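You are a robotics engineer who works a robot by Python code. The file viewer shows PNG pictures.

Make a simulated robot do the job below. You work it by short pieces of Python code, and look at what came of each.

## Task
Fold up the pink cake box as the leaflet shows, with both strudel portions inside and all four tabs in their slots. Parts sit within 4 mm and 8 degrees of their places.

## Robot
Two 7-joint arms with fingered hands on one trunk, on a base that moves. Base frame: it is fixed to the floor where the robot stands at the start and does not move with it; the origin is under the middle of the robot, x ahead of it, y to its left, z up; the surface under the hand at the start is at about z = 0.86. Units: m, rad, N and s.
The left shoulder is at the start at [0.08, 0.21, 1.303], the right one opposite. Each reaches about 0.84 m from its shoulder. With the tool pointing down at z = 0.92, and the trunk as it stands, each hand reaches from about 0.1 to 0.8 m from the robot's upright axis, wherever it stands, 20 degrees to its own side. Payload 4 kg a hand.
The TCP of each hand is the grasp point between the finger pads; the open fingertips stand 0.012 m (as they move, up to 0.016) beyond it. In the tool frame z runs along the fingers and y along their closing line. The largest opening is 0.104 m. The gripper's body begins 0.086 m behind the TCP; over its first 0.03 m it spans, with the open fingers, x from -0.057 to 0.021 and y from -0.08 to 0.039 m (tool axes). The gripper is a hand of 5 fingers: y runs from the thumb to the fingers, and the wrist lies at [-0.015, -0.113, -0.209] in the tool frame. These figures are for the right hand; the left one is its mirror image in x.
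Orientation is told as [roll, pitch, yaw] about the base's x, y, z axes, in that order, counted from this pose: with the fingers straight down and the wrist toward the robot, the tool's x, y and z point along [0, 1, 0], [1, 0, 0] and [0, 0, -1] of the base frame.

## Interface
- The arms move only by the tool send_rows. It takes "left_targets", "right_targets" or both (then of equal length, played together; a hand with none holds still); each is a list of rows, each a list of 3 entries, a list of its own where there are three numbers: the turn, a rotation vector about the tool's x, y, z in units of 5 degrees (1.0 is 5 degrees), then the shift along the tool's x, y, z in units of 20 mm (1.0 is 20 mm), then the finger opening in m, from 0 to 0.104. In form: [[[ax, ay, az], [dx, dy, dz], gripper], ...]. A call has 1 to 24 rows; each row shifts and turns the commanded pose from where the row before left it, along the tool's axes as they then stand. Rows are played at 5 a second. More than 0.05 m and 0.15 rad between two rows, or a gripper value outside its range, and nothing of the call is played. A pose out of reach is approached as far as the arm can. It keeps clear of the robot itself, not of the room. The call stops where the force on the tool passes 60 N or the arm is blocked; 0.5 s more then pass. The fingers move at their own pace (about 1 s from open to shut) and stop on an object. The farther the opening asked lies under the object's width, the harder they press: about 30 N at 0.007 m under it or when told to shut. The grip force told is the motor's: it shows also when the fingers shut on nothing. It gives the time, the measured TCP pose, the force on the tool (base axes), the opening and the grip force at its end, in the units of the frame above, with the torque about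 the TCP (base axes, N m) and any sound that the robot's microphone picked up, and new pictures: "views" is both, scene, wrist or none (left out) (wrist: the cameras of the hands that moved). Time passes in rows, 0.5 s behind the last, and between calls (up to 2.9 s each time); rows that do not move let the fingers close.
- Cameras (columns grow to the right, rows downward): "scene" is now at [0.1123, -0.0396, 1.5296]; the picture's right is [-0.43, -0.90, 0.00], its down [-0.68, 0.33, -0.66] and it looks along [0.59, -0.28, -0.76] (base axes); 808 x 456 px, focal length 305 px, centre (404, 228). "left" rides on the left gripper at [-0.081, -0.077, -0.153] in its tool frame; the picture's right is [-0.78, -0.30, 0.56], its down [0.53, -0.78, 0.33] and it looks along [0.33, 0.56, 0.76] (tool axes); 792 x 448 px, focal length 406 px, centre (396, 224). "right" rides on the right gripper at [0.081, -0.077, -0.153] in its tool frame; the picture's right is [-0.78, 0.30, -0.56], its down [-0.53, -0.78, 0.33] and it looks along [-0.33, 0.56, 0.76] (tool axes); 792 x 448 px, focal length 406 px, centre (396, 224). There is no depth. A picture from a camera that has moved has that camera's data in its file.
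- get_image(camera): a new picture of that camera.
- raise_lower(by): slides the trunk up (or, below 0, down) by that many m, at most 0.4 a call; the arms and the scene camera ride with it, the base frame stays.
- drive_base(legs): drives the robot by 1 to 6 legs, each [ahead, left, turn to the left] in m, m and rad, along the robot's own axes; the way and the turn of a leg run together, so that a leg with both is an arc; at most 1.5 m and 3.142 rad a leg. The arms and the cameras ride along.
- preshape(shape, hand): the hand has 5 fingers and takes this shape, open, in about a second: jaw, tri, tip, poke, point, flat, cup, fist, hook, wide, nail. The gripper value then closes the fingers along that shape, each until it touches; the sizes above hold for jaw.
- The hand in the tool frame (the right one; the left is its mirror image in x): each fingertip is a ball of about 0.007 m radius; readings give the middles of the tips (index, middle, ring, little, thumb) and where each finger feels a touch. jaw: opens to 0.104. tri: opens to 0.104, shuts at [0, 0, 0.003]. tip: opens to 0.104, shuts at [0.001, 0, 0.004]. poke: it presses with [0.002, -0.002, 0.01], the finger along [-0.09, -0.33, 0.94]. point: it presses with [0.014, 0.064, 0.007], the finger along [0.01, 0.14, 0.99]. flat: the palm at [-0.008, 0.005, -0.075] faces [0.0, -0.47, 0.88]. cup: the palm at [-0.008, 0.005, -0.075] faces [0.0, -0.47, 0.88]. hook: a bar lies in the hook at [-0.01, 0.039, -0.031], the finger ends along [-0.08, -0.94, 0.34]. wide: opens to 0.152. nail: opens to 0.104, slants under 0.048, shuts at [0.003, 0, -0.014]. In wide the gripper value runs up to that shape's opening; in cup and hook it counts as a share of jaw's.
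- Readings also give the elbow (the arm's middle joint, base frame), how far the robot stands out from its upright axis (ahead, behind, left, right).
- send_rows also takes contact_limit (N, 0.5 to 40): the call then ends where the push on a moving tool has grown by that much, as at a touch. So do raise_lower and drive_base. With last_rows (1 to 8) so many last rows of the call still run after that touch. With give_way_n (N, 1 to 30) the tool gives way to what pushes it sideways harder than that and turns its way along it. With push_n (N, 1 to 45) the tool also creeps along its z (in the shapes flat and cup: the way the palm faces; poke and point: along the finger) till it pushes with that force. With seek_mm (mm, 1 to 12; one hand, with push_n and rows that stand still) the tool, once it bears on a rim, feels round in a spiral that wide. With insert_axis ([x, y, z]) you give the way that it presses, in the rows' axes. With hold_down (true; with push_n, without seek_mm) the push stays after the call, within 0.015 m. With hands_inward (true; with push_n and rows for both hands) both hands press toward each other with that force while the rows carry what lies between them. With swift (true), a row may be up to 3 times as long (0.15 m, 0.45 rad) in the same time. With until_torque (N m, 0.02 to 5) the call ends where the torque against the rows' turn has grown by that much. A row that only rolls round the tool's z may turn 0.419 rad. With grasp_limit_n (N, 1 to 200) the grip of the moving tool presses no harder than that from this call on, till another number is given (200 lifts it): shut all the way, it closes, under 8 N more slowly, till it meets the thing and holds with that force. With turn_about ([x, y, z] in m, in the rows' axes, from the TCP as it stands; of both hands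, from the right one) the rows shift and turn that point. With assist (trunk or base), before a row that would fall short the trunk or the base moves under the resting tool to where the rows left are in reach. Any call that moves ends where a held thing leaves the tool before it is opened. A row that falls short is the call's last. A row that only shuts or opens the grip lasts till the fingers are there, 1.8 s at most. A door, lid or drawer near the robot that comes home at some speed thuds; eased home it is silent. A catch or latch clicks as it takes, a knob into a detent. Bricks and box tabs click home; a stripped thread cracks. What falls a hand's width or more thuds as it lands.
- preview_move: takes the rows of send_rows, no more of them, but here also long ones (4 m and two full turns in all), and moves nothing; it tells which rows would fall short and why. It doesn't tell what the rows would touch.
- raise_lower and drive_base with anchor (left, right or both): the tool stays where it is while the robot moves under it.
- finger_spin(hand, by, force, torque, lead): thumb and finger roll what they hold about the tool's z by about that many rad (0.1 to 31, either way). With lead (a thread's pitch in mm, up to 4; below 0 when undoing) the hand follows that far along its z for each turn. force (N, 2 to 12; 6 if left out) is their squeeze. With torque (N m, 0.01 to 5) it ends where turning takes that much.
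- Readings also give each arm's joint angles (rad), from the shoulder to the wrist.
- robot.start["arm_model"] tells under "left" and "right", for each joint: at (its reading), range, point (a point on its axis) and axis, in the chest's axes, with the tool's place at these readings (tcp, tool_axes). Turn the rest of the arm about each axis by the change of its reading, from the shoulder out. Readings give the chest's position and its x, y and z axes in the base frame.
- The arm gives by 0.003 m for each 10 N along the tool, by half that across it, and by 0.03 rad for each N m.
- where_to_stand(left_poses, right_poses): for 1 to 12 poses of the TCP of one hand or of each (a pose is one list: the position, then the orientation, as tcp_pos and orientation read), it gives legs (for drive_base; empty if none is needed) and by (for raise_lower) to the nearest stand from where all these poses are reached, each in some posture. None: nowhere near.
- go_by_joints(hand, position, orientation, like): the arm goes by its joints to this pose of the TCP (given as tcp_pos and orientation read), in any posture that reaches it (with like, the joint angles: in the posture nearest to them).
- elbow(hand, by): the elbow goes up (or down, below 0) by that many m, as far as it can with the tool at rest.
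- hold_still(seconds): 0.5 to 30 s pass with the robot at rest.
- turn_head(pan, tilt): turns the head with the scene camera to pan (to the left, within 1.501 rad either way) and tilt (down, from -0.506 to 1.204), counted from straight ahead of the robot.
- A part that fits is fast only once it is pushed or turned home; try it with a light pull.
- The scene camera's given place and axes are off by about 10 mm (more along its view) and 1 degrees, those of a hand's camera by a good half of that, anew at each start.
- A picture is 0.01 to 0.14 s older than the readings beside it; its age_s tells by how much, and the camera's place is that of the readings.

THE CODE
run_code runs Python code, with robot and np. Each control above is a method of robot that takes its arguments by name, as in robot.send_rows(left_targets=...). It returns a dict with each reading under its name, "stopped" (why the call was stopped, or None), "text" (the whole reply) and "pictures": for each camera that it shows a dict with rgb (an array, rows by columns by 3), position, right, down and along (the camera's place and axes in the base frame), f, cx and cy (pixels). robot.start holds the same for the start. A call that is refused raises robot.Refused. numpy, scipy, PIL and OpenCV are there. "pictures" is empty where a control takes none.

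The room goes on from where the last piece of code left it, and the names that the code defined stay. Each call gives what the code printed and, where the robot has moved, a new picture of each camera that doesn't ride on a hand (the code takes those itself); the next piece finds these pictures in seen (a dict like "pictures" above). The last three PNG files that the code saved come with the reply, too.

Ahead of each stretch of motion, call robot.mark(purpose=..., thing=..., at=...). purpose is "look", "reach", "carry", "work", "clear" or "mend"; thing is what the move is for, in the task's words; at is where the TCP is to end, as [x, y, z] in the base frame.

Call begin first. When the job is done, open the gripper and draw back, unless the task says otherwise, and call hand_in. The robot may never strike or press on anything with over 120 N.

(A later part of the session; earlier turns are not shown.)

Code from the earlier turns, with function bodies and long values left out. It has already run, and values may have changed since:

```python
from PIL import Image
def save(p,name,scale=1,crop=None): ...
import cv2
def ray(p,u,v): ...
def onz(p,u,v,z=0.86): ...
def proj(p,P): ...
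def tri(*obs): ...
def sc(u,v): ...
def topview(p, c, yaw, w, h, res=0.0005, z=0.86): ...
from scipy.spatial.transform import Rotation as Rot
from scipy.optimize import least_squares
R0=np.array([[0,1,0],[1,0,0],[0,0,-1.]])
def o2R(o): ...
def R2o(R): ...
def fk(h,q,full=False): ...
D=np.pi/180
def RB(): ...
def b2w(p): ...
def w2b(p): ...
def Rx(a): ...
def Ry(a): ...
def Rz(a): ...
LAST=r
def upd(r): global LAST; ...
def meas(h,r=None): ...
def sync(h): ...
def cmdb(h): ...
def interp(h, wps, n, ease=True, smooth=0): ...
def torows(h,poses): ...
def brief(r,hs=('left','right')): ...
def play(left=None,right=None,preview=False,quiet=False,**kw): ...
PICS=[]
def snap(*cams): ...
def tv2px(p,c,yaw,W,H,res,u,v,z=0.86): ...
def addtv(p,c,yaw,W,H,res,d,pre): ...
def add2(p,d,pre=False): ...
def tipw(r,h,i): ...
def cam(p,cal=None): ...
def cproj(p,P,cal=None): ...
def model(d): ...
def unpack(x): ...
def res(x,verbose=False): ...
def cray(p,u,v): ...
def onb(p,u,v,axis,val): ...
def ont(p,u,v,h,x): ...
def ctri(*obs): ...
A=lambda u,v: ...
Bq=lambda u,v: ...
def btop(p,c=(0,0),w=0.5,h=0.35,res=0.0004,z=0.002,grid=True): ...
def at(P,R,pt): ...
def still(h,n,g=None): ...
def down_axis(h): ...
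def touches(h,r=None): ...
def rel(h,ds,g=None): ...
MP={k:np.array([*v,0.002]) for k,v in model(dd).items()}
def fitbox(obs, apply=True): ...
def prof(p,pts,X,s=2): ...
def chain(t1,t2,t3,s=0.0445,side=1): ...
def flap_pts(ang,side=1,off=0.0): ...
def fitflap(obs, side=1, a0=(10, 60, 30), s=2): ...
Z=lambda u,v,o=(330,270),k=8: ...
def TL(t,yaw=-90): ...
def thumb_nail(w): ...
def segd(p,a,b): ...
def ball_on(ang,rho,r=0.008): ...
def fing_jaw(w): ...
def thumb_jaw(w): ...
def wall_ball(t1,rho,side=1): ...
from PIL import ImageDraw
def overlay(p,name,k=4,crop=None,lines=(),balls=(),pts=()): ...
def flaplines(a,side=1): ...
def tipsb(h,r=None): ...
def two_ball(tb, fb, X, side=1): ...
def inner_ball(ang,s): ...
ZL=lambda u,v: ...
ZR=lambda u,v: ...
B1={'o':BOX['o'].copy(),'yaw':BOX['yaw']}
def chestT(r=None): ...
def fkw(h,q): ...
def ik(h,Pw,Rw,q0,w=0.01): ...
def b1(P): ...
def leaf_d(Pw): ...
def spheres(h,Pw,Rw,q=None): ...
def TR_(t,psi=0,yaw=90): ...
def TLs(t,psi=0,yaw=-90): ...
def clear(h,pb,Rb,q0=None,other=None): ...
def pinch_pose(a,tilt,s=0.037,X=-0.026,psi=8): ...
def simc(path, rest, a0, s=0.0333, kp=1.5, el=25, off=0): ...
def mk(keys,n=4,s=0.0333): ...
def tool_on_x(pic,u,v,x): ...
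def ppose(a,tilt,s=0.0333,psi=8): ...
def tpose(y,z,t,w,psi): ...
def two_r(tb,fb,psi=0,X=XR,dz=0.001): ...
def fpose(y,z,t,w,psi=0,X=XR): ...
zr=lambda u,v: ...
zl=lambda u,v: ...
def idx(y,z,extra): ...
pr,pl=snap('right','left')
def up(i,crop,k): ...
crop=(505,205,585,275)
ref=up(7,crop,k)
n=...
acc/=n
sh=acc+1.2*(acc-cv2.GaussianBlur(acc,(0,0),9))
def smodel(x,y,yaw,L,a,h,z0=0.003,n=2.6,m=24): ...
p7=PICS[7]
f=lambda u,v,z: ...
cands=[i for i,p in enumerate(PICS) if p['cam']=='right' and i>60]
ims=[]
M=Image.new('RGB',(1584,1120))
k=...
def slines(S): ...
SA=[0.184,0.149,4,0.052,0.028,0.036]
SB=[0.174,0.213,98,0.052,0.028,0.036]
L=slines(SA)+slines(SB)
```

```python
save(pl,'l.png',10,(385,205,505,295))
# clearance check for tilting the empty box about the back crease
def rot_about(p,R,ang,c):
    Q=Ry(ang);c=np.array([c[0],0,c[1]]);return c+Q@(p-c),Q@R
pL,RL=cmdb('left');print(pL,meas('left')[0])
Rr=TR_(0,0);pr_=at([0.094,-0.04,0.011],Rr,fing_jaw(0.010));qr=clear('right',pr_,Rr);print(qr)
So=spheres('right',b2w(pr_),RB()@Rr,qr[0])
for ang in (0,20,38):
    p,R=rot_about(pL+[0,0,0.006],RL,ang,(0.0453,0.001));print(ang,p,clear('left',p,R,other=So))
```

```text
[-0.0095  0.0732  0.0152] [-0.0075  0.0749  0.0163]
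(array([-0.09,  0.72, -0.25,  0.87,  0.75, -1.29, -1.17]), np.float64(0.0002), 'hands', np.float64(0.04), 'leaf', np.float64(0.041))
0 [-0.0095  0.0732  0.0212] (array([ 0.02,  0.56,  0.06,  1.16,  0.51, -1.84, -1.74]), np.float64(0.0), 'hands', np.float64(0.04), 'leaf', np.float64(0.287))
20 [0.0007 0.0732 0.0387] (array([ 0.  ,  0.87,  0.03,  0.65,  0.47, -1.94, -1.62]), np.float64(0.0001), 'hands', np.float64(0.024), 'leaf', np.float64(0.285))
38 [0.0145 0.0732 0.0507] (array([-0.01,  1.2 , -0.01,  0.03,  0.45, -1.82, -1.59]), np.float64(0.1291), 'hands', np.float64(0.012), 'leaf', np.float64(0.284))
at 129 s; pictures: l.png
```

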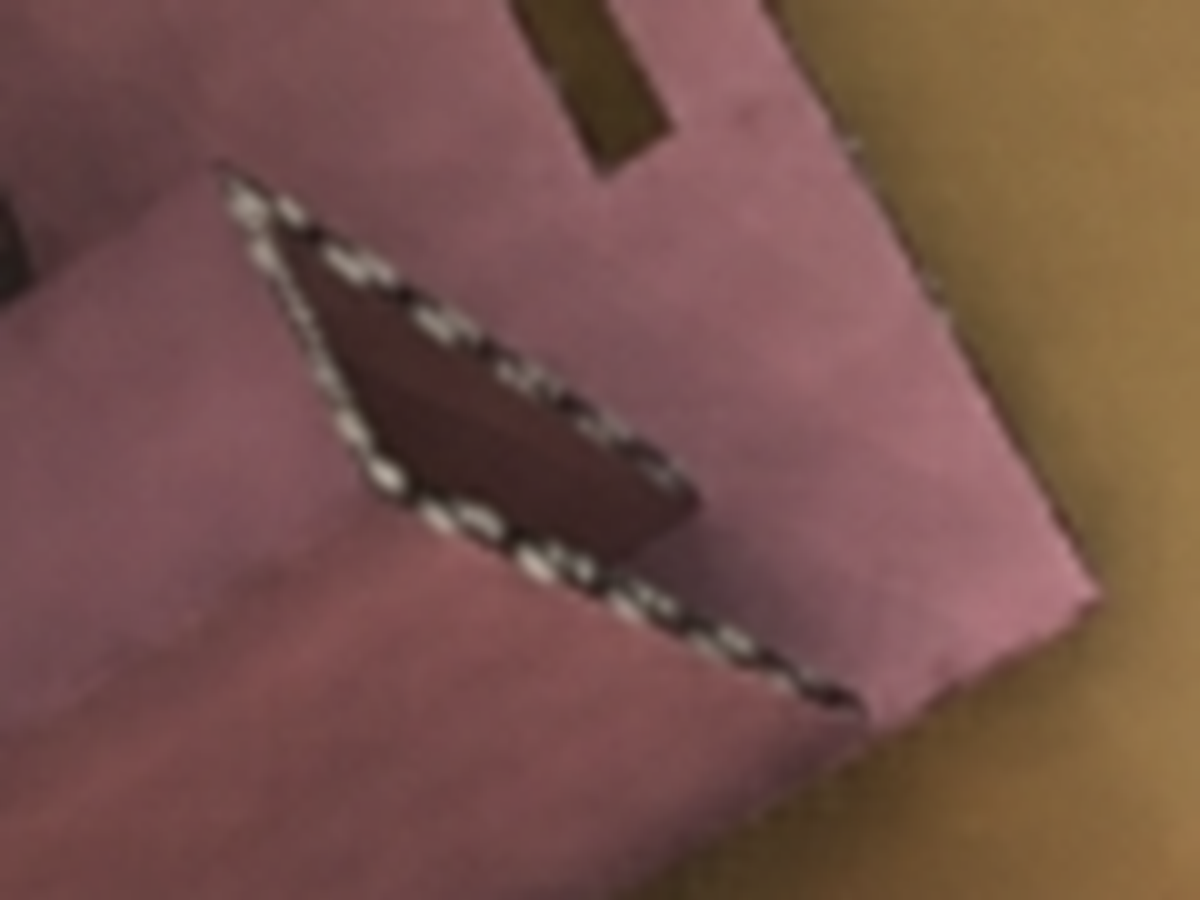

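```python
zl=lambda u,v:Z(u,v,(385,205),10)
MP.setdefault('LRF',np.array([-0.0432,0.0841,0.002]))
a=fitflap([(pl,[('FL',*zl(1103,597)),('LRF',*zl(868,712)),('FR',738,87),('SFL',874,397),('c2f',*zl(388,482)),('c3f',*zl(228,175)),('ef',*zl(700,497))])],1,(92,88,92))
for l in LAST['text'].split('\n'):
    if l.startswith(('stands','chest','trunk','robot x','left_elbow','right_elbow')): print(l)
def HD(yaw,pitch=0,roll=0): return Rz(yaw)@Ry(-pitch)@Rx(roll)@R0   # pitch>0: fingers point forward
print(HD(0,20)[:,2])
qL=np.array(LAST['left_joint angles'])
for nm,P,R in [('B',[0.174,0.211,0.02],HD(8)),('A',[0.182,0.149,0.022],HD(-86)),('A15',[0.182,0.149,0.022],Ry(-15)@HD(-86)),('boxR',[0,-0.035,0.02],HD(0)),('boxL',[0,0.03,0.02],HD(0))]:
    print(nm,clear('left',np.array(P),R,qL))
print('hook',clear('right',np.array([0.21,-0.04,0.0]),HD(0)))
```

```text
angles [94.  82.8 98.5] +- [0.5 2.4 2.7] cost 7.4 shifts [array([ 0.0006, -0.0006,  0.001 ])]
[[0.084, 0.001], [0.0809, 0.0454], [0.0662, 0.0462], [0.0703, 0.0019]]
left_elbow: [0.2904, -0.1008, 1.0375]
right_elbow: [0.0674, -0.4865, 1.0025]
trunk travel left (down, up): [-0.677, 0.163]
robot x, y, heading: [0.0217, -0.2543, -0.248]
stands out: [0.556, 0.27, 0.285, 0.278]
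chest position: [0.0239, -0.255, 1.3018]
chest axes: [[0.97, -0.2431, -0.0005], [0.2431, 0.97, 0.0004], [0.0004, -0.0005, 1.0]]
[ 0.342   0.     -0.9397]
B (array([ 0.  ,  0.8 ,  0.28,  0.75, -0.01, -0.91, -0.33]), np.float64(0.0003), 'hands', np.float64(0.176), 'leaf', np.float64(0.363))
A (array([ 0.12,  1.21,  0.09,  0.03,  0.55, -1.19, -2.01]), np.float64(0.298), 'hands', np.float64(0.209), 'leaf', np.float64(0.387))
A15 (array([ 0.15,  1.19,  0.15,  0.03,  0.6 , -1.18, -2.21]), np.float64(0.1164), 'hands', np.float64(0.202), 'leaf', np.float64(0.384))
boxR (array([-0.37,  0.14, -0.08,  1.65, -0.15, -1.17,  0.26]), np.float64(0.0004), 'hands', np.float64(0.004), 'leaf', np.float64(0.183))
boxL (array([-0.23,  0.11,  0.  ,  1.68, -0.02, -1.15,  0.03]), np.float64(0.0004), 'hands', np.float64(0.044), 'leaf', np.float64(0.236))
hook (array([-0.31,  0.93, -0.41,  0.48, -0.17, -0.92,  0.92]), np.float64(0.0007), 'hands', np.float64(0.056), 'leaf', np.float64(0.114))
at 129 s; pictures: none, as the robot has not moved
```

```python
for yaw in (-86,-76):
  for ln in (18,22,26,30):
    print(yaw,ln,clear('left',np.array([0.182,0.149,0.024]),Rz(yaw+90)@Ry(-ln)@HD(-90),qL))
for ln in (0,10,15): print(94,ln,clear('left',np.array([0.182,0.149,0.024]),Ry(-ln)@HD(94),np.array([-0.2,0.8,0,0.7,0,-1,1.5])))
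for ang in (0,20,38):
    p,R=rot_about(np.array([-0.012,0.075,0.024]),Ry(-20)@TL(6),ang,(0.0453,0.001));print(ang,p,clear('left',p,R,other=So))
print([w2b(B1['o']+Rot.from_euler('z',B1['yaw']).as_matrix()@np.array(x)).round(3) for x in ([0.24,0,0],[0.24,0.3,0],[-0.2,0,0],[-0.2,0.3,0])], w2b([0.0217,-0.2543,0.86]))
```

```text
-86 18 (array([ 0.15,  1.19,  0.15,  0.03,  0.61, -1.19, -2.24]), np.float64(0.0694), 'hands', np.float64(0.2), 'leaf', np.float64(0.383))
-86 22 (array([ 0.16,  1.18,  0.17,  0.03,  0.62, -1.18, -2.3 ]), np.float64(0.0234), 'hands', np.float64(0.199), 'leaf', np.float64(0.382))
-86 26 (array([ 0.16,  1.1 ,  0.18,  0.17,  0.65, -1.22, -2.32]), np.float64(0.0008), 'hands', np.float64(0.197), 'leaf', np.float64(0.381))
-86 30 (array([ 0.15,  1.  ,  0.19,  0.34,  0.67, -1.24, -2.35]), np.float64(0.0004), 'hands', np.float64(0.194), 'leaf', np.float64(0.381))
-76 18 (array([ 0.14,  1.14,  0.15,  0.13,  0.6 , -1.17, -2.07]), np.float64(0.0009), 'hands', np.float64(0.202), 'leaf', np.float64(0.385))
-76 22 (array([ 0.12,  1.02,  0.16,  0.34,  0.61, -1.2 , -2.07]), np.float64(0.0004), 'hands', np.float64(0.198), 'leaf', np.float64(0.384))
-76 26 (array([ 0.11,  0.94,  0.18,  0.47,  0.63, -1.19, -2.1 ]), np.float64(0.0002), 'hands', np.float64(0.194), 'leaf', np.float64(0.383))
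-76 30 (array([ 0.1 ,  0.87,  0.19,  0.58,  0.65, -1.18, -2.14]), np.float64(0.0002), 'hands', np.float64(0.19), 'leaf', np.float64(0.382))
94 0 (array([-0.22,  1.2 , -0.33,  0.03, -0.34, -1.26,  1.87]), np.float64(0.1135), 'hands', np.float64(0.128), 'leaf', np.float64(0.245))
94 10 (array([-0.21,  1.12, -0.31,  0.17, -0.39, -1.28,  1.96]), np.float64(0.0004), 'hands', np.float64(0.115), 'leaf', np.float64(0.243))
94 15 (array([-0.18,  0.99, -0.27,  0.41, -0.46, -1.31,  1.97]), np.float64(0.0002), 'hands', np.float64(0.101), 'leaf', np.float64(0.243))
0 [-0.012  0.075  0.024] (array([ 0.04,  0.31,  0.09,  1.48,  0.6 , -1.65, -1.91]), np.float64(0.0001), 'hands', np.float64(0.059), 'leaf', np.float64(0.29))
20 [-0.0007  0.075   0.0422] (array([ 0.02,  0.61,  0.06,  1.16,  0.51, -1.88, -1.71]), np.float64(0.0), 'hands', np.float64(0.038), 'leaf', np.float64(0.288))
38 [0.0143 0.075  0.0544] (array([ 0.  ,  0.91,  0.03,  0.65,  0.47, -1.94, -1.62]), np.float64(0.0001), 'hands', np.float64(0.02), 'leaf', np.float64(0.286))
[array([ 0.326, -0.041,  0.   ]), array([0.278, 0.255, 0.   ]), array([-0.108, -0.112,  0.   ]), array([-0.156,  0.184,  0.   ])] [-0.4508 -0.1698  0.    ]
at 129 s; pictures: none, as the robot has not moved
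```

```python
pR,RR=cmdb('right')
wR=[(pR+[0,-0.001,0.020],TR_(-29,7),0.010),(np.array([0.012,-0.066,0.076]),TR_(-15,6),0.010),(np.array([0.055,-0.052,0.062]),TR_(-6,3),0.010),(np.array([0.088,-0.050,0.036]),TR_(-2,0),0.010),(np.array([0.091,-0.050,0.0185]),TR_(-2,0),0.010)]
rowsR=interp('right',wR,12,smooth=1)
RL0=Ry(-20)@TL(4);pL0=np.array([-0.014,0.0748,0.027])
pL,RL=cmdb('left')
rowsL=interp('left',[(pL+[0,0.0012,0.007],RL,0.032),(pL0,RL0,0.032)],12)
q=np.array(LAST['right_joint angles']);ql=np.array(LAST['left_joint angles'])
for a_,b_ in zip(rowsR,rowsL):
    ql=ik('left',b2w(b_[0]),RB()@b_[1],ql)[0]
    c=clear('right',a_[0],a_[1],q,other=spheres('left',b2w(b_[0]),RB()@b_[1],ql));q=c[0];print(a_[0],(a_[0]+a_[1]@thumb_jaw(0.01)).round(3),c[1:])
```

```text
[-0.0055 -0.0843  0.058 ] [-0.005 -0.093  0.049] (np.float64(0.0), 'hands', np.float64(0.071), 'leaf', np.float64(0.025))
[-0.0045 -0.0837  0.0662] [-0.004 -0.093  0.058] (np.float64(0.0), 'hands', np.float64(0.068), 'leaf', np.float64(0.033))
[-0.0015 -0.0805  0.0703] [-0.001 -0.09   0.062] (np.float64(0.0), 'hands', np.float64(0.063), 'leaf', np.float64(0.038))
[ 0.0029 -0.0758  0.0722] [ 0.003 -0.086  0.065] (np.float64(0.0), 'hands', np.float64(0.056), 'leaf', np.float64(0.042))
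[ 0.0079 -0.0708  0.074 ] [ 0.008 -0.081  0.067] (np.float64(0.0), 'hands', np.float64(0.05), 'leaf', np.float64(0.047))
[ 0.0166 -0.0653  0.0737] [ 0.017 -0.076  0.068] (np.float64(0.0), 'hands', np.float64(0.047), 'leaf', np.float64(0.05))
[ 0.0314 -0.0597  0.0697] [ 0.032 -0.071  0.064] (np.float64(0.0), 'hands', np.float64(0.044), 'leaf', np.float64(0.047))
[ 0.0486 -0.0548  0.0629] [ 0.049 -0.066  0.058] (np.float64(0.0), 'hands', np.float64(0.035), 'leaf', np.float64(0.045))
[ 0.0646 -0.0518  0.0537] [ 0.065 -0.064  0.05 ] (np.float64(0.0), 'hands', np.float64(0.036), 'leaf', np.float64(0.042))
[ 0.0782 -0.0506  0.0427] [ 0.078 -0.063  0.039] (np.float64(0.0), 'hands', np.float64(0.043), 'leaf', np.float64(0.04))
[ 0.087  -0.0501  0.0309] [ 0.087 -0.062  0.027] (np.float64(0.0), 'hands', np.float64(0.052), 'leaf', np.float64(0.04))
[ 0.091  -0.05    0.0185] [ 0.091 -0.062  0.015] (np.float64(0.0), 'hands', np.float64(0.058), 'leaf', np.float64(0.039))
at 129 s; pictures: none, as the robot has not moved
```

```python
wR=[(pR+[0,-0.001,0.021],TR_(-29,7),0.010),(np.array([0.012,-0.066,0.078]),TR_(-15,6),0.010),(np.array([0.056,-0.048,0.069]),TR_(-6,3),0.010),(np.array([0.086,-0.046,0.038]),TR_(-2,0),0.010),(np.array([0.089,-0.046,0.0185]),TR_(-2,0),0.010)]
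rowsR=interp('right',wR,12,smooth=1)
robot.mark(purpose='reach',thing='back wall panel of the cake box',at=b2w(rowsR[-1][0]).tolist())
r=play(left=rowsL,right=rowsR,quiet=True)
r=play(right=still('right',5),push_n=12,hold_down=True)
pr,pl=snap('right','left');save(pr,'r.png',2);save(pl,'l.png',2)
```

```text
t 133.7 stopped: None
left tcp [-0.0135  0.0771  0.0211] rpy [ 20.0535   4.2972 -88.7023] F [-0.18   -0.0871  0.2   ] w 0.0329 gf 0.1
   index [-0.0177  0.0548  0.0136] thumb [-0.0127  0.1017  0.0203] q [0.056, 0.311, 0.101, 1.47, 0.62, -1.658, -1.941]
right tcp [ 0.0919 -0.0454  0.0157] rpy [-0.1719 -2.2345 90.0032] F [-1.8373 -3.7781 12.    ] w 0.0085 gf 0.1
   index [ 0.0859 -0.0337  0.0124] thumb [ 0.091  -0.0586  0.0123] q [-0.117, 0.689, -0.199, 0.901, 0.749, -1.279, -1.185]
  > left_mean force: [0.28, -0.22, -0.17]
  > right_mean force: [-1.37, -1.45, 9.75]
  > right_still pressing with: 12
  > right_touch: [-, -, -, -, [0.0054, -0.0156, 0.012]]
  > right joints allow a turn about the tool's z of: [2.793, -0.698]
at 134 s; pictures: scene, r.png, l.png
```

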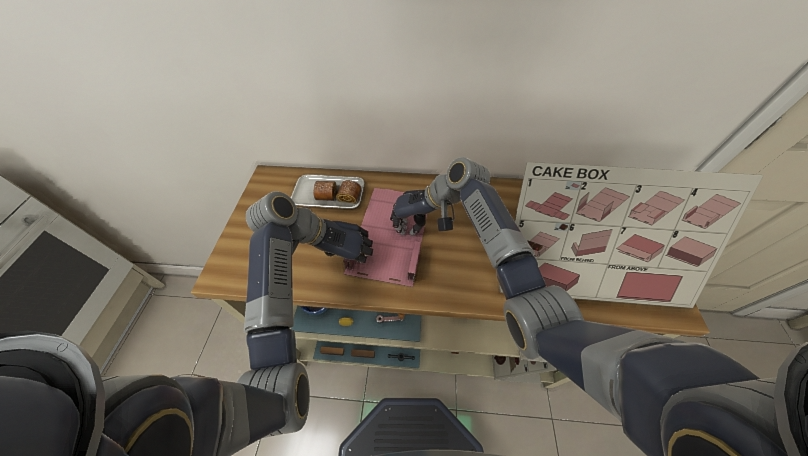

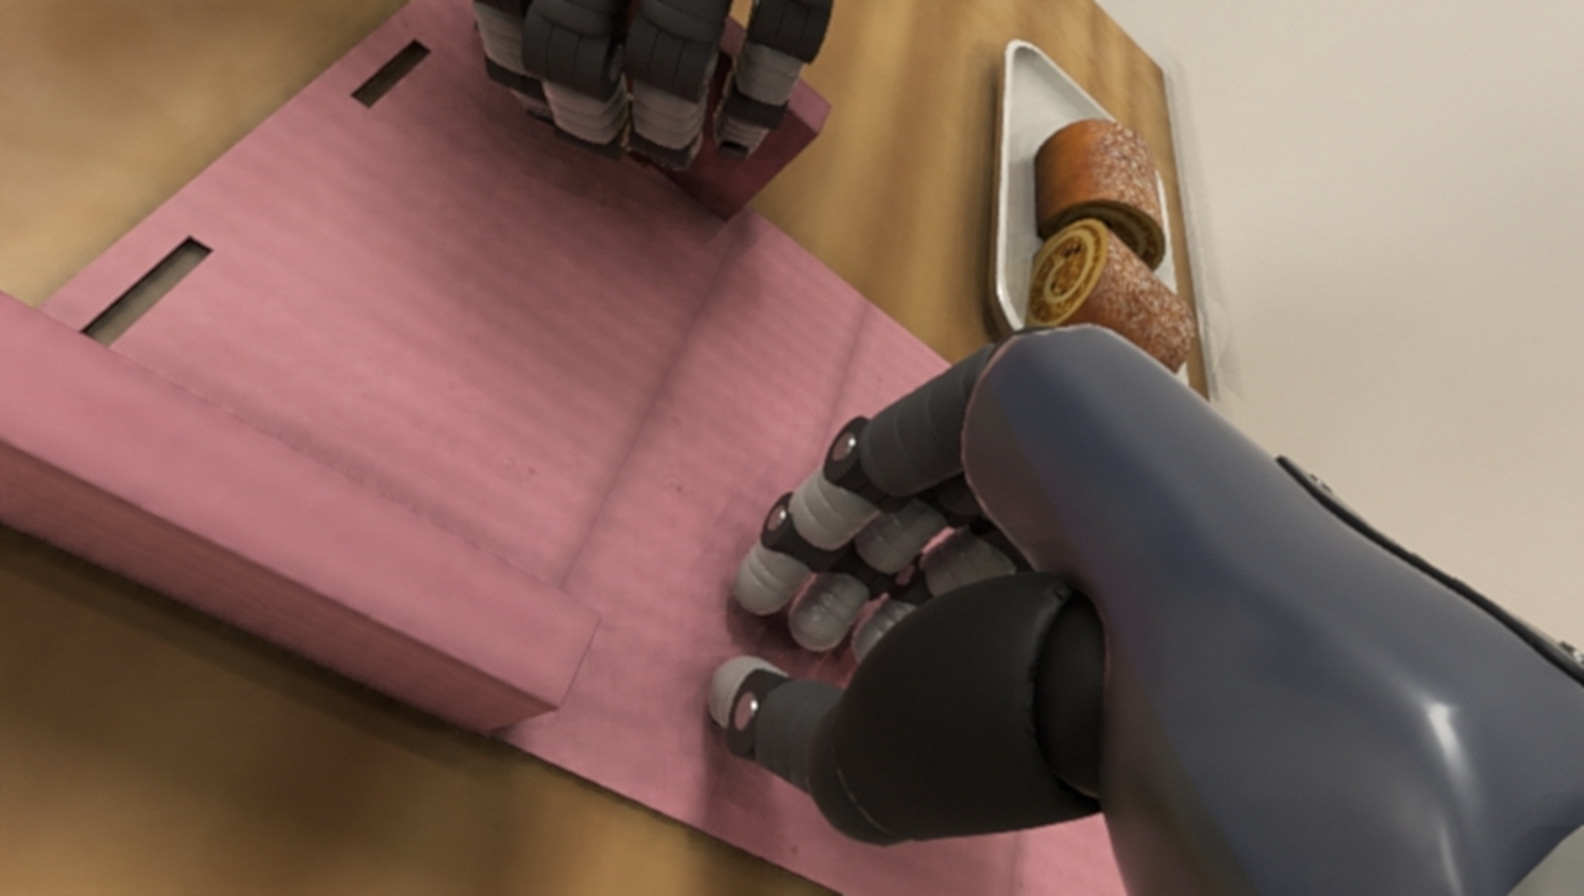

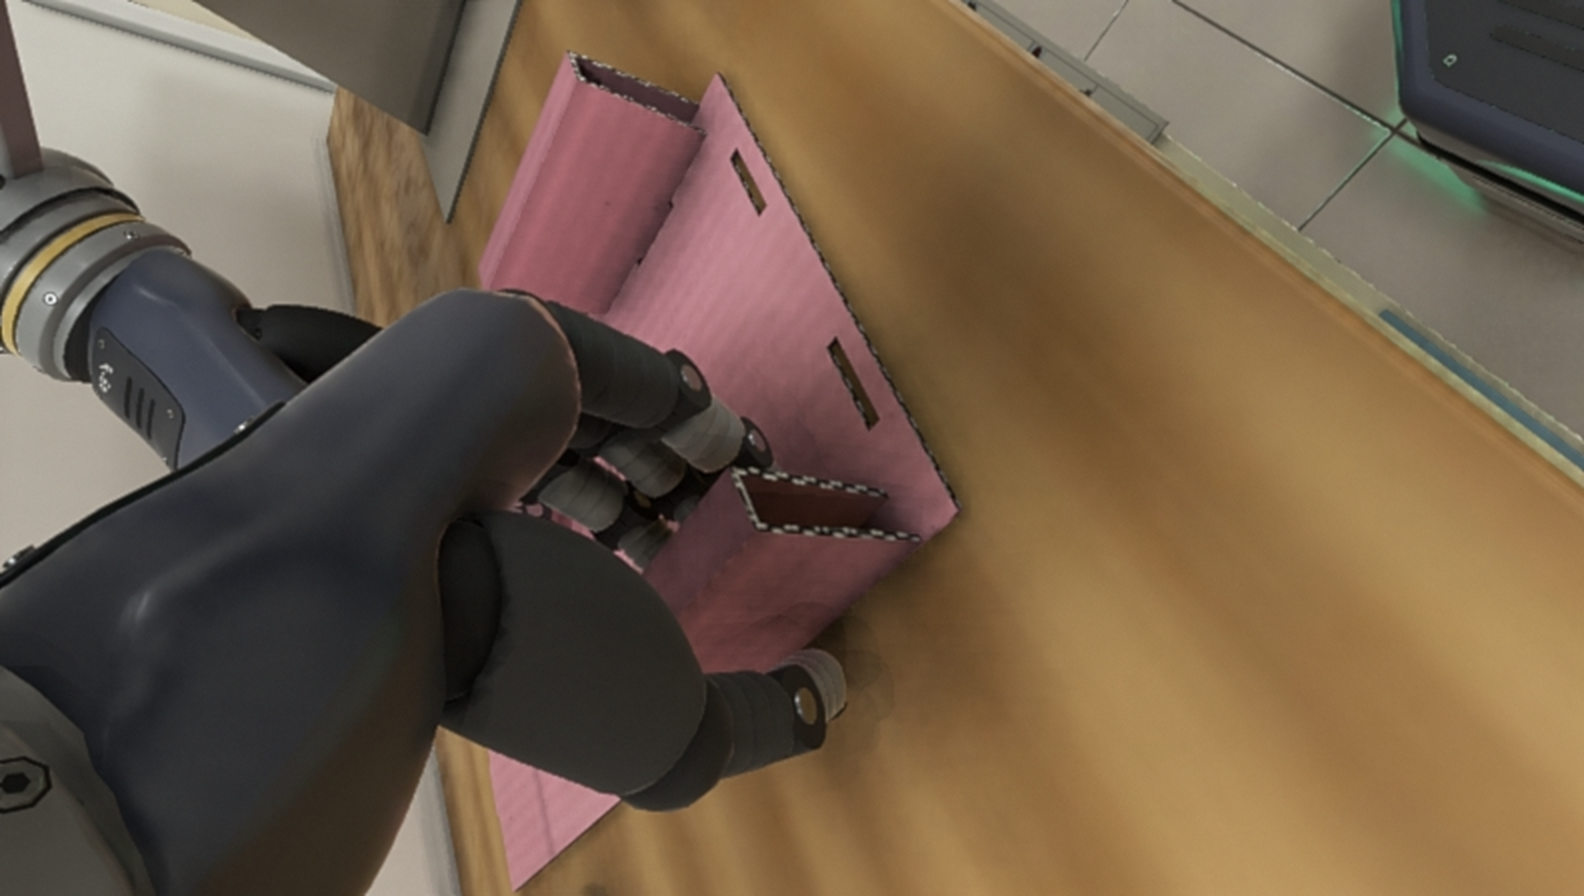

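```python
sync('left')
fitbox([(pl,'FR',720,72),(pl,'FL',961,512),(pl,'SFR',748,182),(pl,'SFL',853,383),(pl,'LRF',921,540),(pl,'TL',515,891)],apply=True)
sync('left');pL,RL=cmdb('left');print(pL,R2o(RL)/D)
RL0=Ry(-20)@TL(4);pL0=np.array([pL[0],0.0758,0.024])
robot.mark(purpose='work',thing='rear crease of the cake box',at=b2w(rot_about(pL0,RL0,36,(0.0453,0.001))[0]).tolist())
r=play(left=[(pL0,RL0,0.02),(pL0,RL0,0.008),(pL0,RL0,0.008)],grasp_limit_n=8)
print(touches('left'))
```

```text
shift [-0.0005 -0.0016  0.    ] dyaw 0.2503546985617737 res [-0.5 -0.4 -1.6 -0.4  1.1 -0.1  0.5  0.1  1.5 -0.  -3.7  1. ]
[-0.0127  0.0788  0.0211] [ 20.0535   4.2972 -88.9527]
t 135.0 stopped: None
left tcp [-0.0116  0.0759  0.0243] rpy [ 20.1108   3.7815 -88.9527] F [ 0.6861  0.8828 -0.2   ] w 0.0147 gf 8.5
   index [-0.0152  0.0639  0.0188] thumb [-0.011   0.0904  0.0234] q [0.052, 0.311, 0.101, 1.477, 0.628, -1.663, -1.934]
right tcp [ 0.0917 -0.0441  0.0155] rpy [-0.1719 -2.0626 89.6382] F [-1.4192 -1.8989 11.    ] w 0.0094 gf 0.0
   index [ 0.0858 -0.0324  0.0122] thumb [ 0.0907 -0.0573  0.0121] q [-0.117, 0.689, -0.199, 0.901, 0.749, -1.281, -1.185]
  > left_mean force: [-0.1, -0.31, -0.25]
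  > left_touch: [[-0.0055, 0.006, 0.0027], [0.0111, 0.0069, 0.0025], [0.0282, 0.0065, 0.0003], [0.0421, 0.0071, -0.0098], [0.0, -0.0092, 0.003]]
  > right_mean force: [-2.87, -0.96, 12.46]
  > right_still pressing with: 12
  > right_touch: [-, -, -, -, [0.0039, -0.0159, 0.0119]]
  > left joints allow a turn about the tool's z of: [3.142, -5.76]
([[-0.0055, 0.006, 0.0027], [0.0111, 0.0069, 0.0025], [0.0282, 0.0065, 0.0003], [0.0421, 0.0071, -0.0098], [0.0, -0.0092, 0.003]], [array([-0.0158,  0.0701,  0.0195]), array([-0.0002,  0.0691,  0.0253]), array([0.0151, 0.0693, 0.0333]), array([0.0247, 0.0679, 0.0475]), array([-0.0108,  0.0853,  0.0221])])
at 135 s; pictures: scene
```

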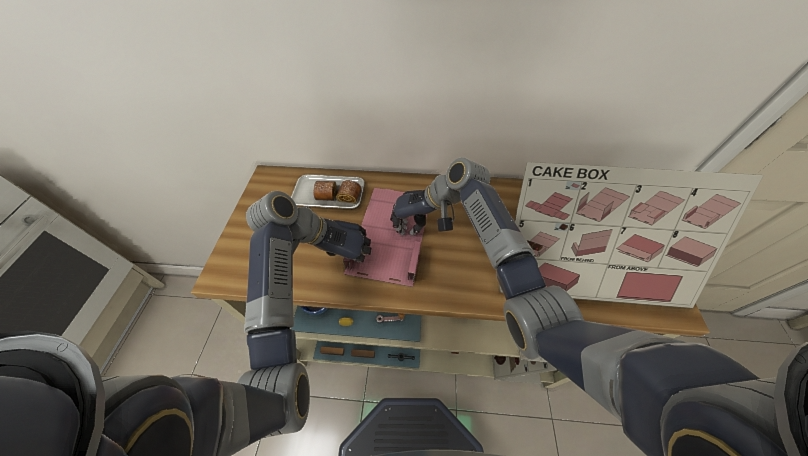

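```python
rows=[(*rot_about(pL0,RL0,an,(0.0453,0.001)),0.008) for an in (4,10,17,24,31,36)]
r=play(left=rows+[rows[-1]]*2,contact_limit=10)
print(RB().T@np.array(r['left_torque']) if 'left_torque' in r else [k for k in r if 'torq' in k]);print(touches('left'))
pr,pl=snap('right','left');save(pr,'r.png',2);save(pl,'l.png',2)
```

```text
t 137.6 stopped: None
left tcp [0.0111 0.0772 0.0544] rpy [-16.2147   4.068  -91.2445] F [-2.253   4.2431 -0.1   ] w 0.0128 gf 8.7
   index [0.0041 0.0664 0.0523] thumb [0.0107 0.0937 0.0532] q [0.017, 0.857, 0.031, 0.745, 0.508, -1.96, -1.614]
right tcp [ 0.0921 -0.0438  0.0162] rpy [-0.2865 -2.3491 89.6955] F [-0.2581 -2.0083 11.6   ] w 0.0113 gf 0.1
   index [ 0.0862 -0.0321  0.0129] thumb [ 0.093  -0.0571  0.0127] q [-0.115, 0.684, -0.199, 0.909, 0.75, -1.281, -1.185]
  > left_mean force: [-0.91, 4.11, -0.05]
  > left_touch: [[-0.0052, 0.0051, 0.0029], [0.0113, 0.0064, 0.003], [0.0282, 0.0062, 0.0001], [0.0425, 0.007, -0.0121], [-0.0005, -0.01, 0.0031]]
  > right_mean force: [-1.0, -1.64, 12.26]
  > right_still pressing with: 12
  > right_touch: [[0.0102, 0.012, 0.0116], -, -, -, [0.0023, -0.0161, 0.0121]]
  > left joints allow a turn about the tool's z of: [0.524, -3.84]
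[-0.0188 -0.0534 -0.05  ]
([[-0.0052, 0.0051, 0.0029], [0.0113, 0.0064, 0.003], [0.0282, 0.0062, 0.0001], [0.0425, 0.007, -0.0121], [-0.0005, -0.01, 0.0031]], [array([0.0052, 0.0724, 0.0527]), array([0.021 , 0.0711, 0.0479]), array([0.038, 0.071, 0.046]), array([0.0551, 0.0693, 0.0537]), array([0.01  , 0.0874, 0.0523])])
at 138 s; pictures: scene, r.png, l.png
```

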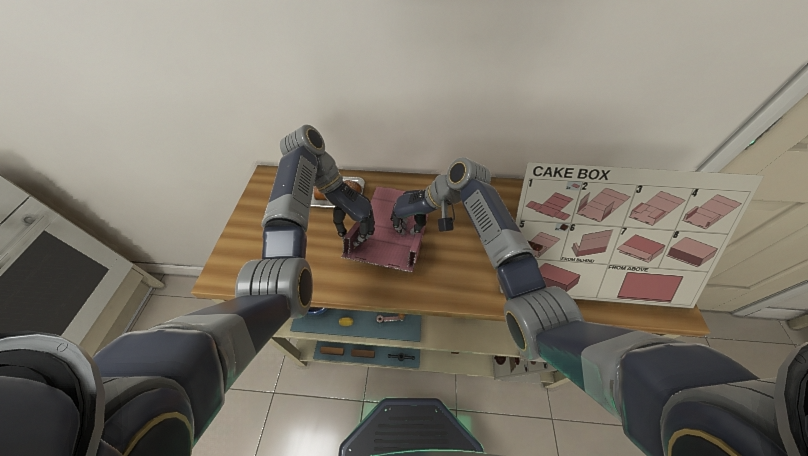

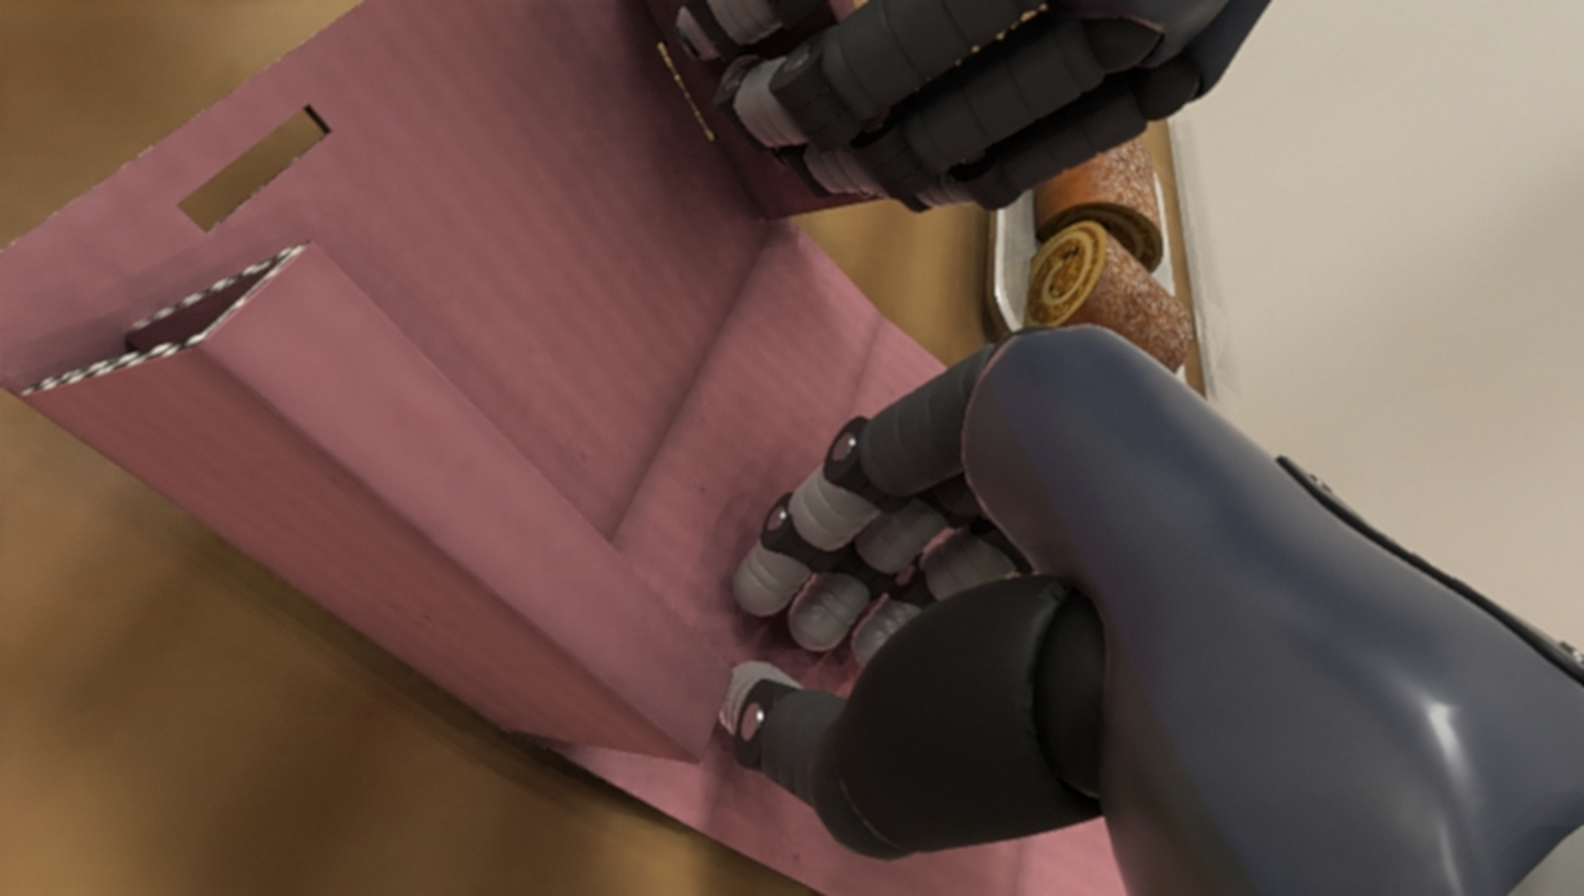

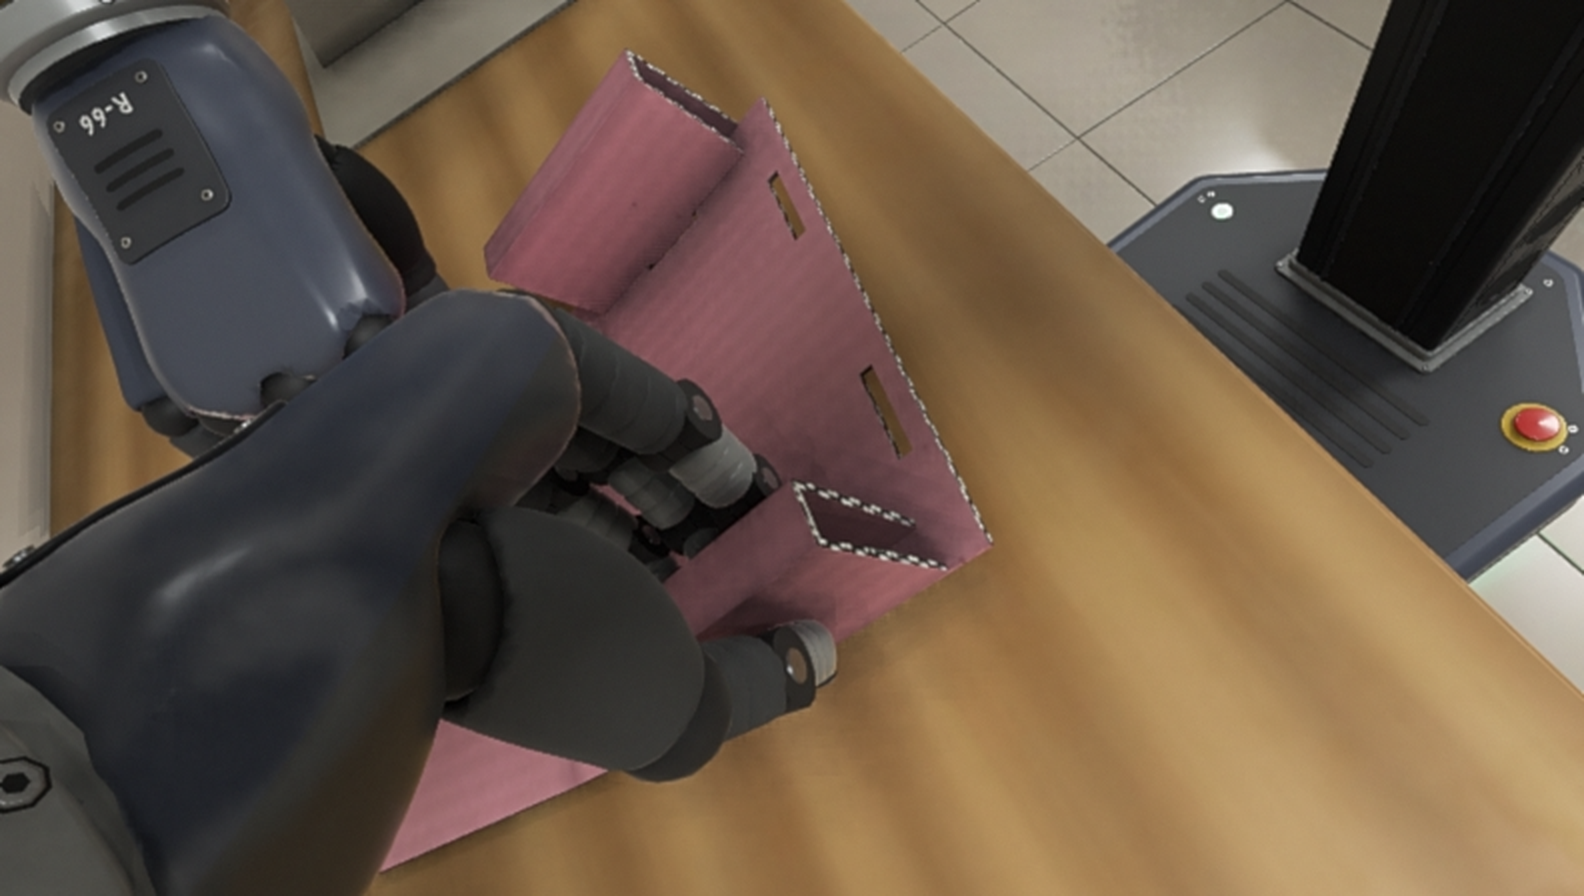

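```python
def fitpose(obs,x0=np.zeros(6)):
    def f(x):
        Q=Rot.from_rotvec(x[3:]).as_matrix();c=np.array([0.0453,0,0.001])
        return np.concatenate([cproj(p,b2w(c+x[:3]+Q@((MP[k] if isinstance(k,str) else np.array(k))-c)))-np.array([u,v])/2 for p,k,u,v in obs])
    s=least_squares(f,x0,x_scale=[0.001]*3+[0.01]*3);print(s.x[:3].round(4),(s.x[3:]/D).round(1),s.fun.round(1));return s.x
fitpose([(pl,'FR',765,97),(pl,'FL',993,544),(pl,'SFR',786,206),(pl,'SFL',887,411),(pl,'LRF',947,568),(pl,(-0.0432,-0.0865,0.0465),629,50),(pl,(0.0432,-0.0865,0.0465),485,250),(pr,'SFR',254,168),(pr,'RRF',20,393),(pr,(-0.0432,-0.0865,0.0465),200,342),(pr,(0.0432,-0.0865,0.0465),700,762)],np.r_[0,0,0,0,0.6,0])
rows=[(*rot_about(pL0,RL0,an,(0.0453,0.001)),0.008) for an in (41,45,43,36,28,21)]
print(clear('left',rows[1][0],rows[1][1]))
play(left=rows,preview=True)
```

```text
[0.0028 0.0018 0.0049] [-0.5 26.3 -2.2] [ 1.7 -3.8  2.7  0.4  4.  -2.3  3.5 -0.2  5.8  0.5  3.2 -5.   2.  -4.9
  7.2  1.   2.9 -0.7 -0.1  2.  -1.1  6. ]
(array([ 0.01,  1.07,  0.01,  0.32,  0.49, -1.9 , -1.61]), np.float64(0.0002), 'hands', np.float64(0.009), 'leaf', np.float64(0.286))
every row is in reach
left fingertips at the last pose, as now bent (base frame): [[0.523, -0.238, 0.9], [0.538, -0.246, 0.9], [0.554, -0.254, 0.902], [0.566, -0.261, 0.914], [0.54, -0.216, 0.902]]
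at 138 s; pictures: scene
```

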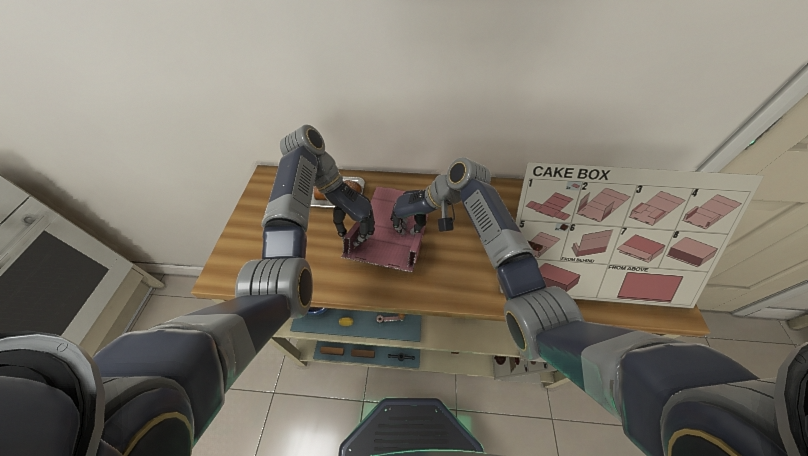

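```python
def tipL(an,dz=0,dy=0):
    p,R=rot_about(pL0,RL0,an,(0.0453,0.001));return (p+[0,dy,dz],R,0.008)
rows=[tipL(36,0,0.001),tipL(39,-0.001,0.0015),tipL(43,-0.002,0.002),tipL(47,-0.003,0.002)]
r=play(left=rows+[rows[-1]]*2,contact_limit=12,grasp_limit_n=15)
print(RB().T@np.array(r['left_torque']));print(touches('left'))
pr,pl=snap('right','left');save(pr,'r.png',2);save(pl,'l.png',2)
```

```text
t 139.3 stopped: None
left tcp [0.0225 0.08   0.0571] rpy [-27.2155   3.3805 -92.3332] F [-2.5543  2.325   1.8   ] w 0.0111 gf 14.3
   index [0.0157 0.071  0.0565] thumb [0.0214 0.095  0.0549] q [0.014, 1.147, 0.007, 0.168, 0.48, -1.864, -1.644]
right tcp [ 0.0927 -0.0432  0.0154] rpy [-0.573  -2.4064 89.6955] F [ 1.8481 -1.7761 11.8   ] w 0.0097 gf 0.0
   index [ 0.0868 -0.0315  0.0121] thumb [ 0.093  -0.0556  0.0126] q [-0.115, 0.686, -0.199, 0.909, 0.749, -1.279, -1.187]
  > left_mean force: [-1.81, 2.9, 1.08]
  > left_touch: [[-0.0056, 0.0049, 0.0032], [0.0106, 0.0058, 0.0041], [0.0265, 0.0067, 0.0004], [0.0438, 0.0075, -0.0118], [-0.0002, -0.0109, 0.003]]
  > right_mean force: [1.55, -1.99, 11.03]
  > right_still pressing with: 12
  > right_touch: [-, -, -, -, [0.0028, -0.0155, 0.0118]]
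  > left joints allow a turn about the tool's z of: [0.0, -3.491]
  > heard: click
[-0.0686 -0.0883 -0.2   ]
([[-0.0056, 0.0049, 0.0032], [0.0106, 0.0058, 0.0041], [0.0265, 0.0067, 0.0004], [0.0438, 0.0075, -0.0118], [-0.0002, -0.0109, 0.003]], [array([0.0159, 0.0754, 0.0565]), array([0.0298, 0.0744, 0.0483]), array([0.0456, 0.0731, 0.0443]), array([0.0665, 0.0713, 0.0471]), array([0.0214, 0.0911, 0.0552])])
at 139 s; pictures: scene, r.png, l.png
```

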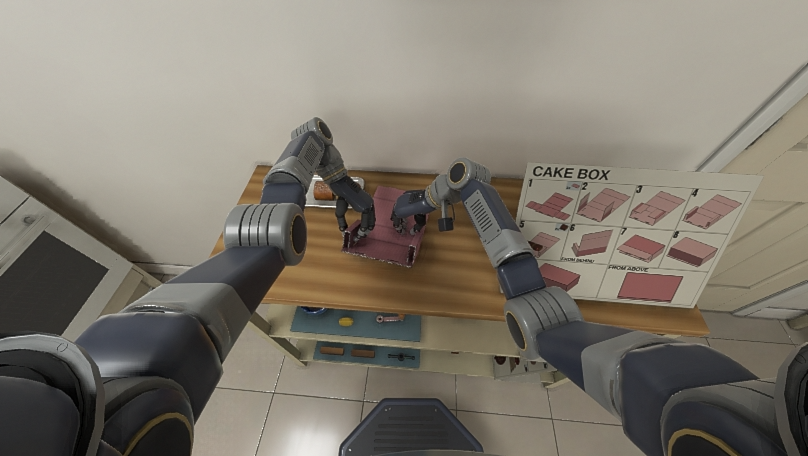

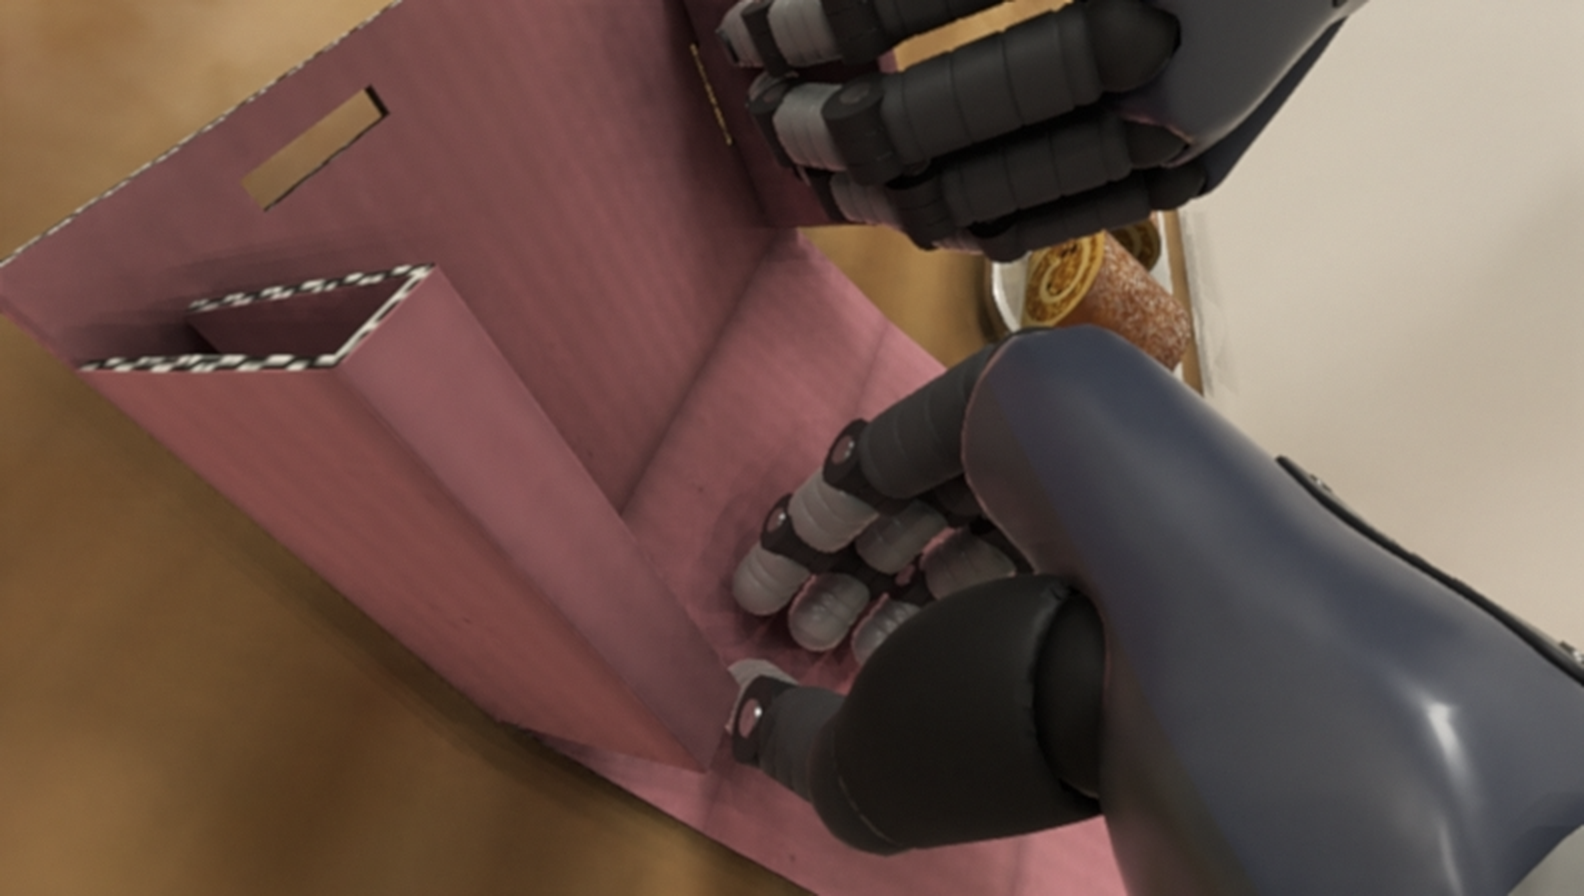

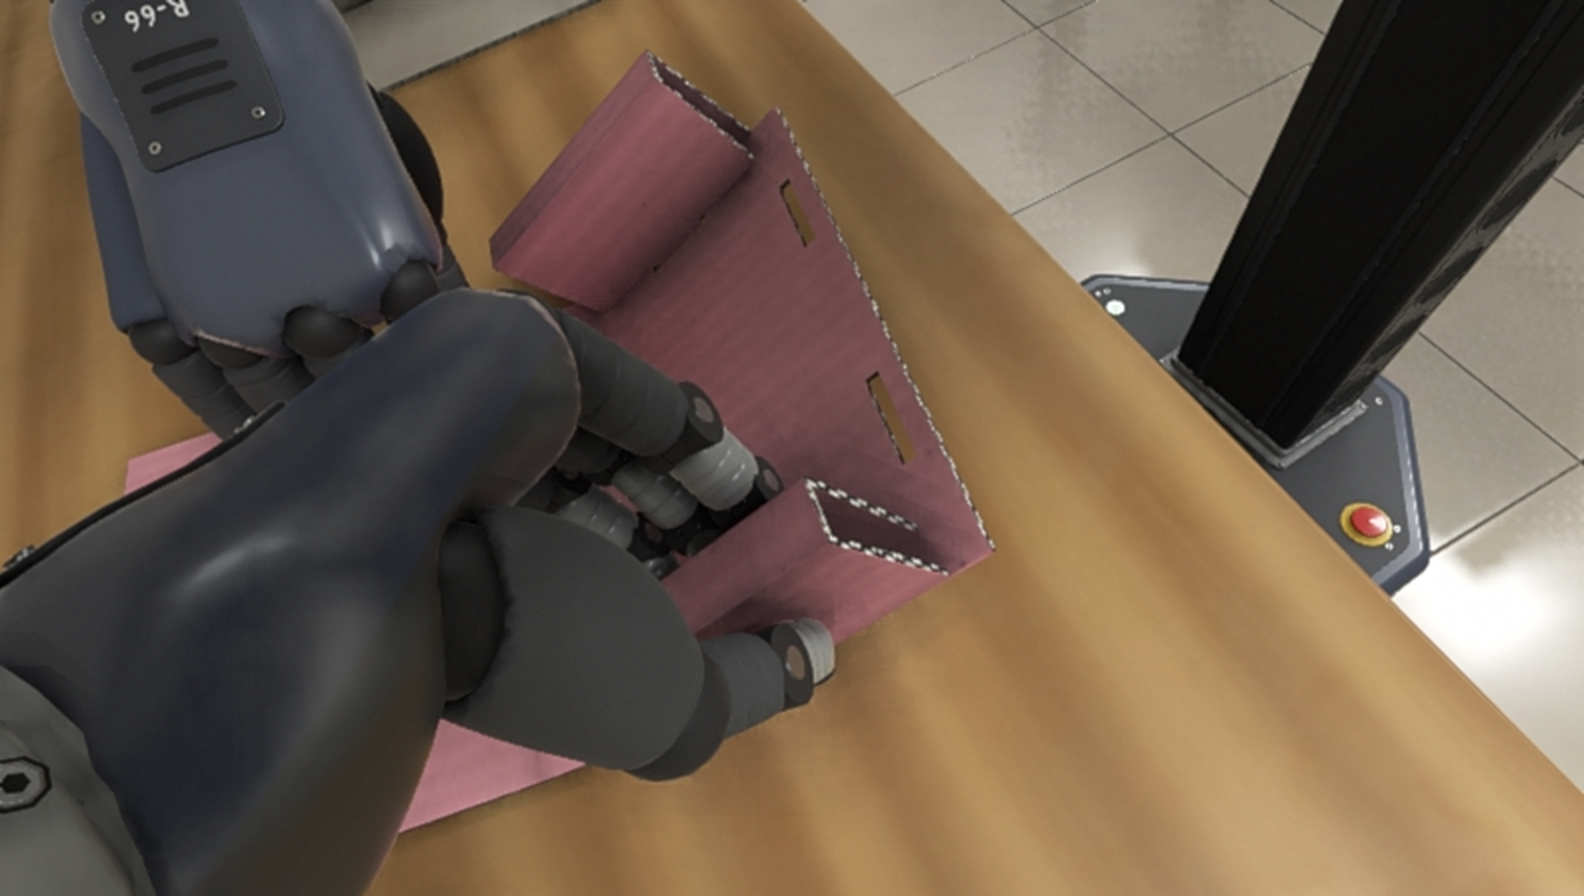

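```python
x=fitpose([(pl,'FR',777,108),(pl,'FL',995,549),(pl,'SFR',797,213),(pl,'SFL',891,417),(pl,'LRF',948,572),(pl,(-0.0432,-0.0865,0.0465),648,51),(pl,(0.0432,-0.0865,0.0465),490,241)],np.r_[0,0,0,0,0.6,0])
x2=fitpose([(pr,'SFR',315,148),(pr,'RRF',78,368),(pr,(-0.0432,-0.0865,0.0465),337,370),(pr,(0.0432,-0.0865,0.0465),708,772),(pr,(0.0453,0.084,0.002),797,229),(pr,'FR',0,285)],np.r_[0,0,0,0,0.6,0])
save(pl,'l.png',10,(385,215,505,305));save(pr,'r.png',8,(300,0,480,130))
print(onb(pr,884/2,318/2,2,0.002),onb(pr,705/2,832/2,2,0.002))
```

```text
[0.0079 0.0039 0.0041] [ 1.8 33.8 -2.7] [-0.6 -0.  -1.3 -0.2  0.   0.4 -0.4 -0.5  1.6  0.7  0.6 -0.6  0.1  0.3]
[0.0063 0.0052 0.0026] [ 0.4 33.4 -3.1] [ 6.3  1.3  5.4  0.1 -2.3 -1.4 -0.7  2.5 -5.3 -3.9 -4.5  0.2]
[0.1011 0.0843 0.002 ] [ 0.0952 -0.0806  0.002 ]
at 139 s; pictures: l.png, r.png
```

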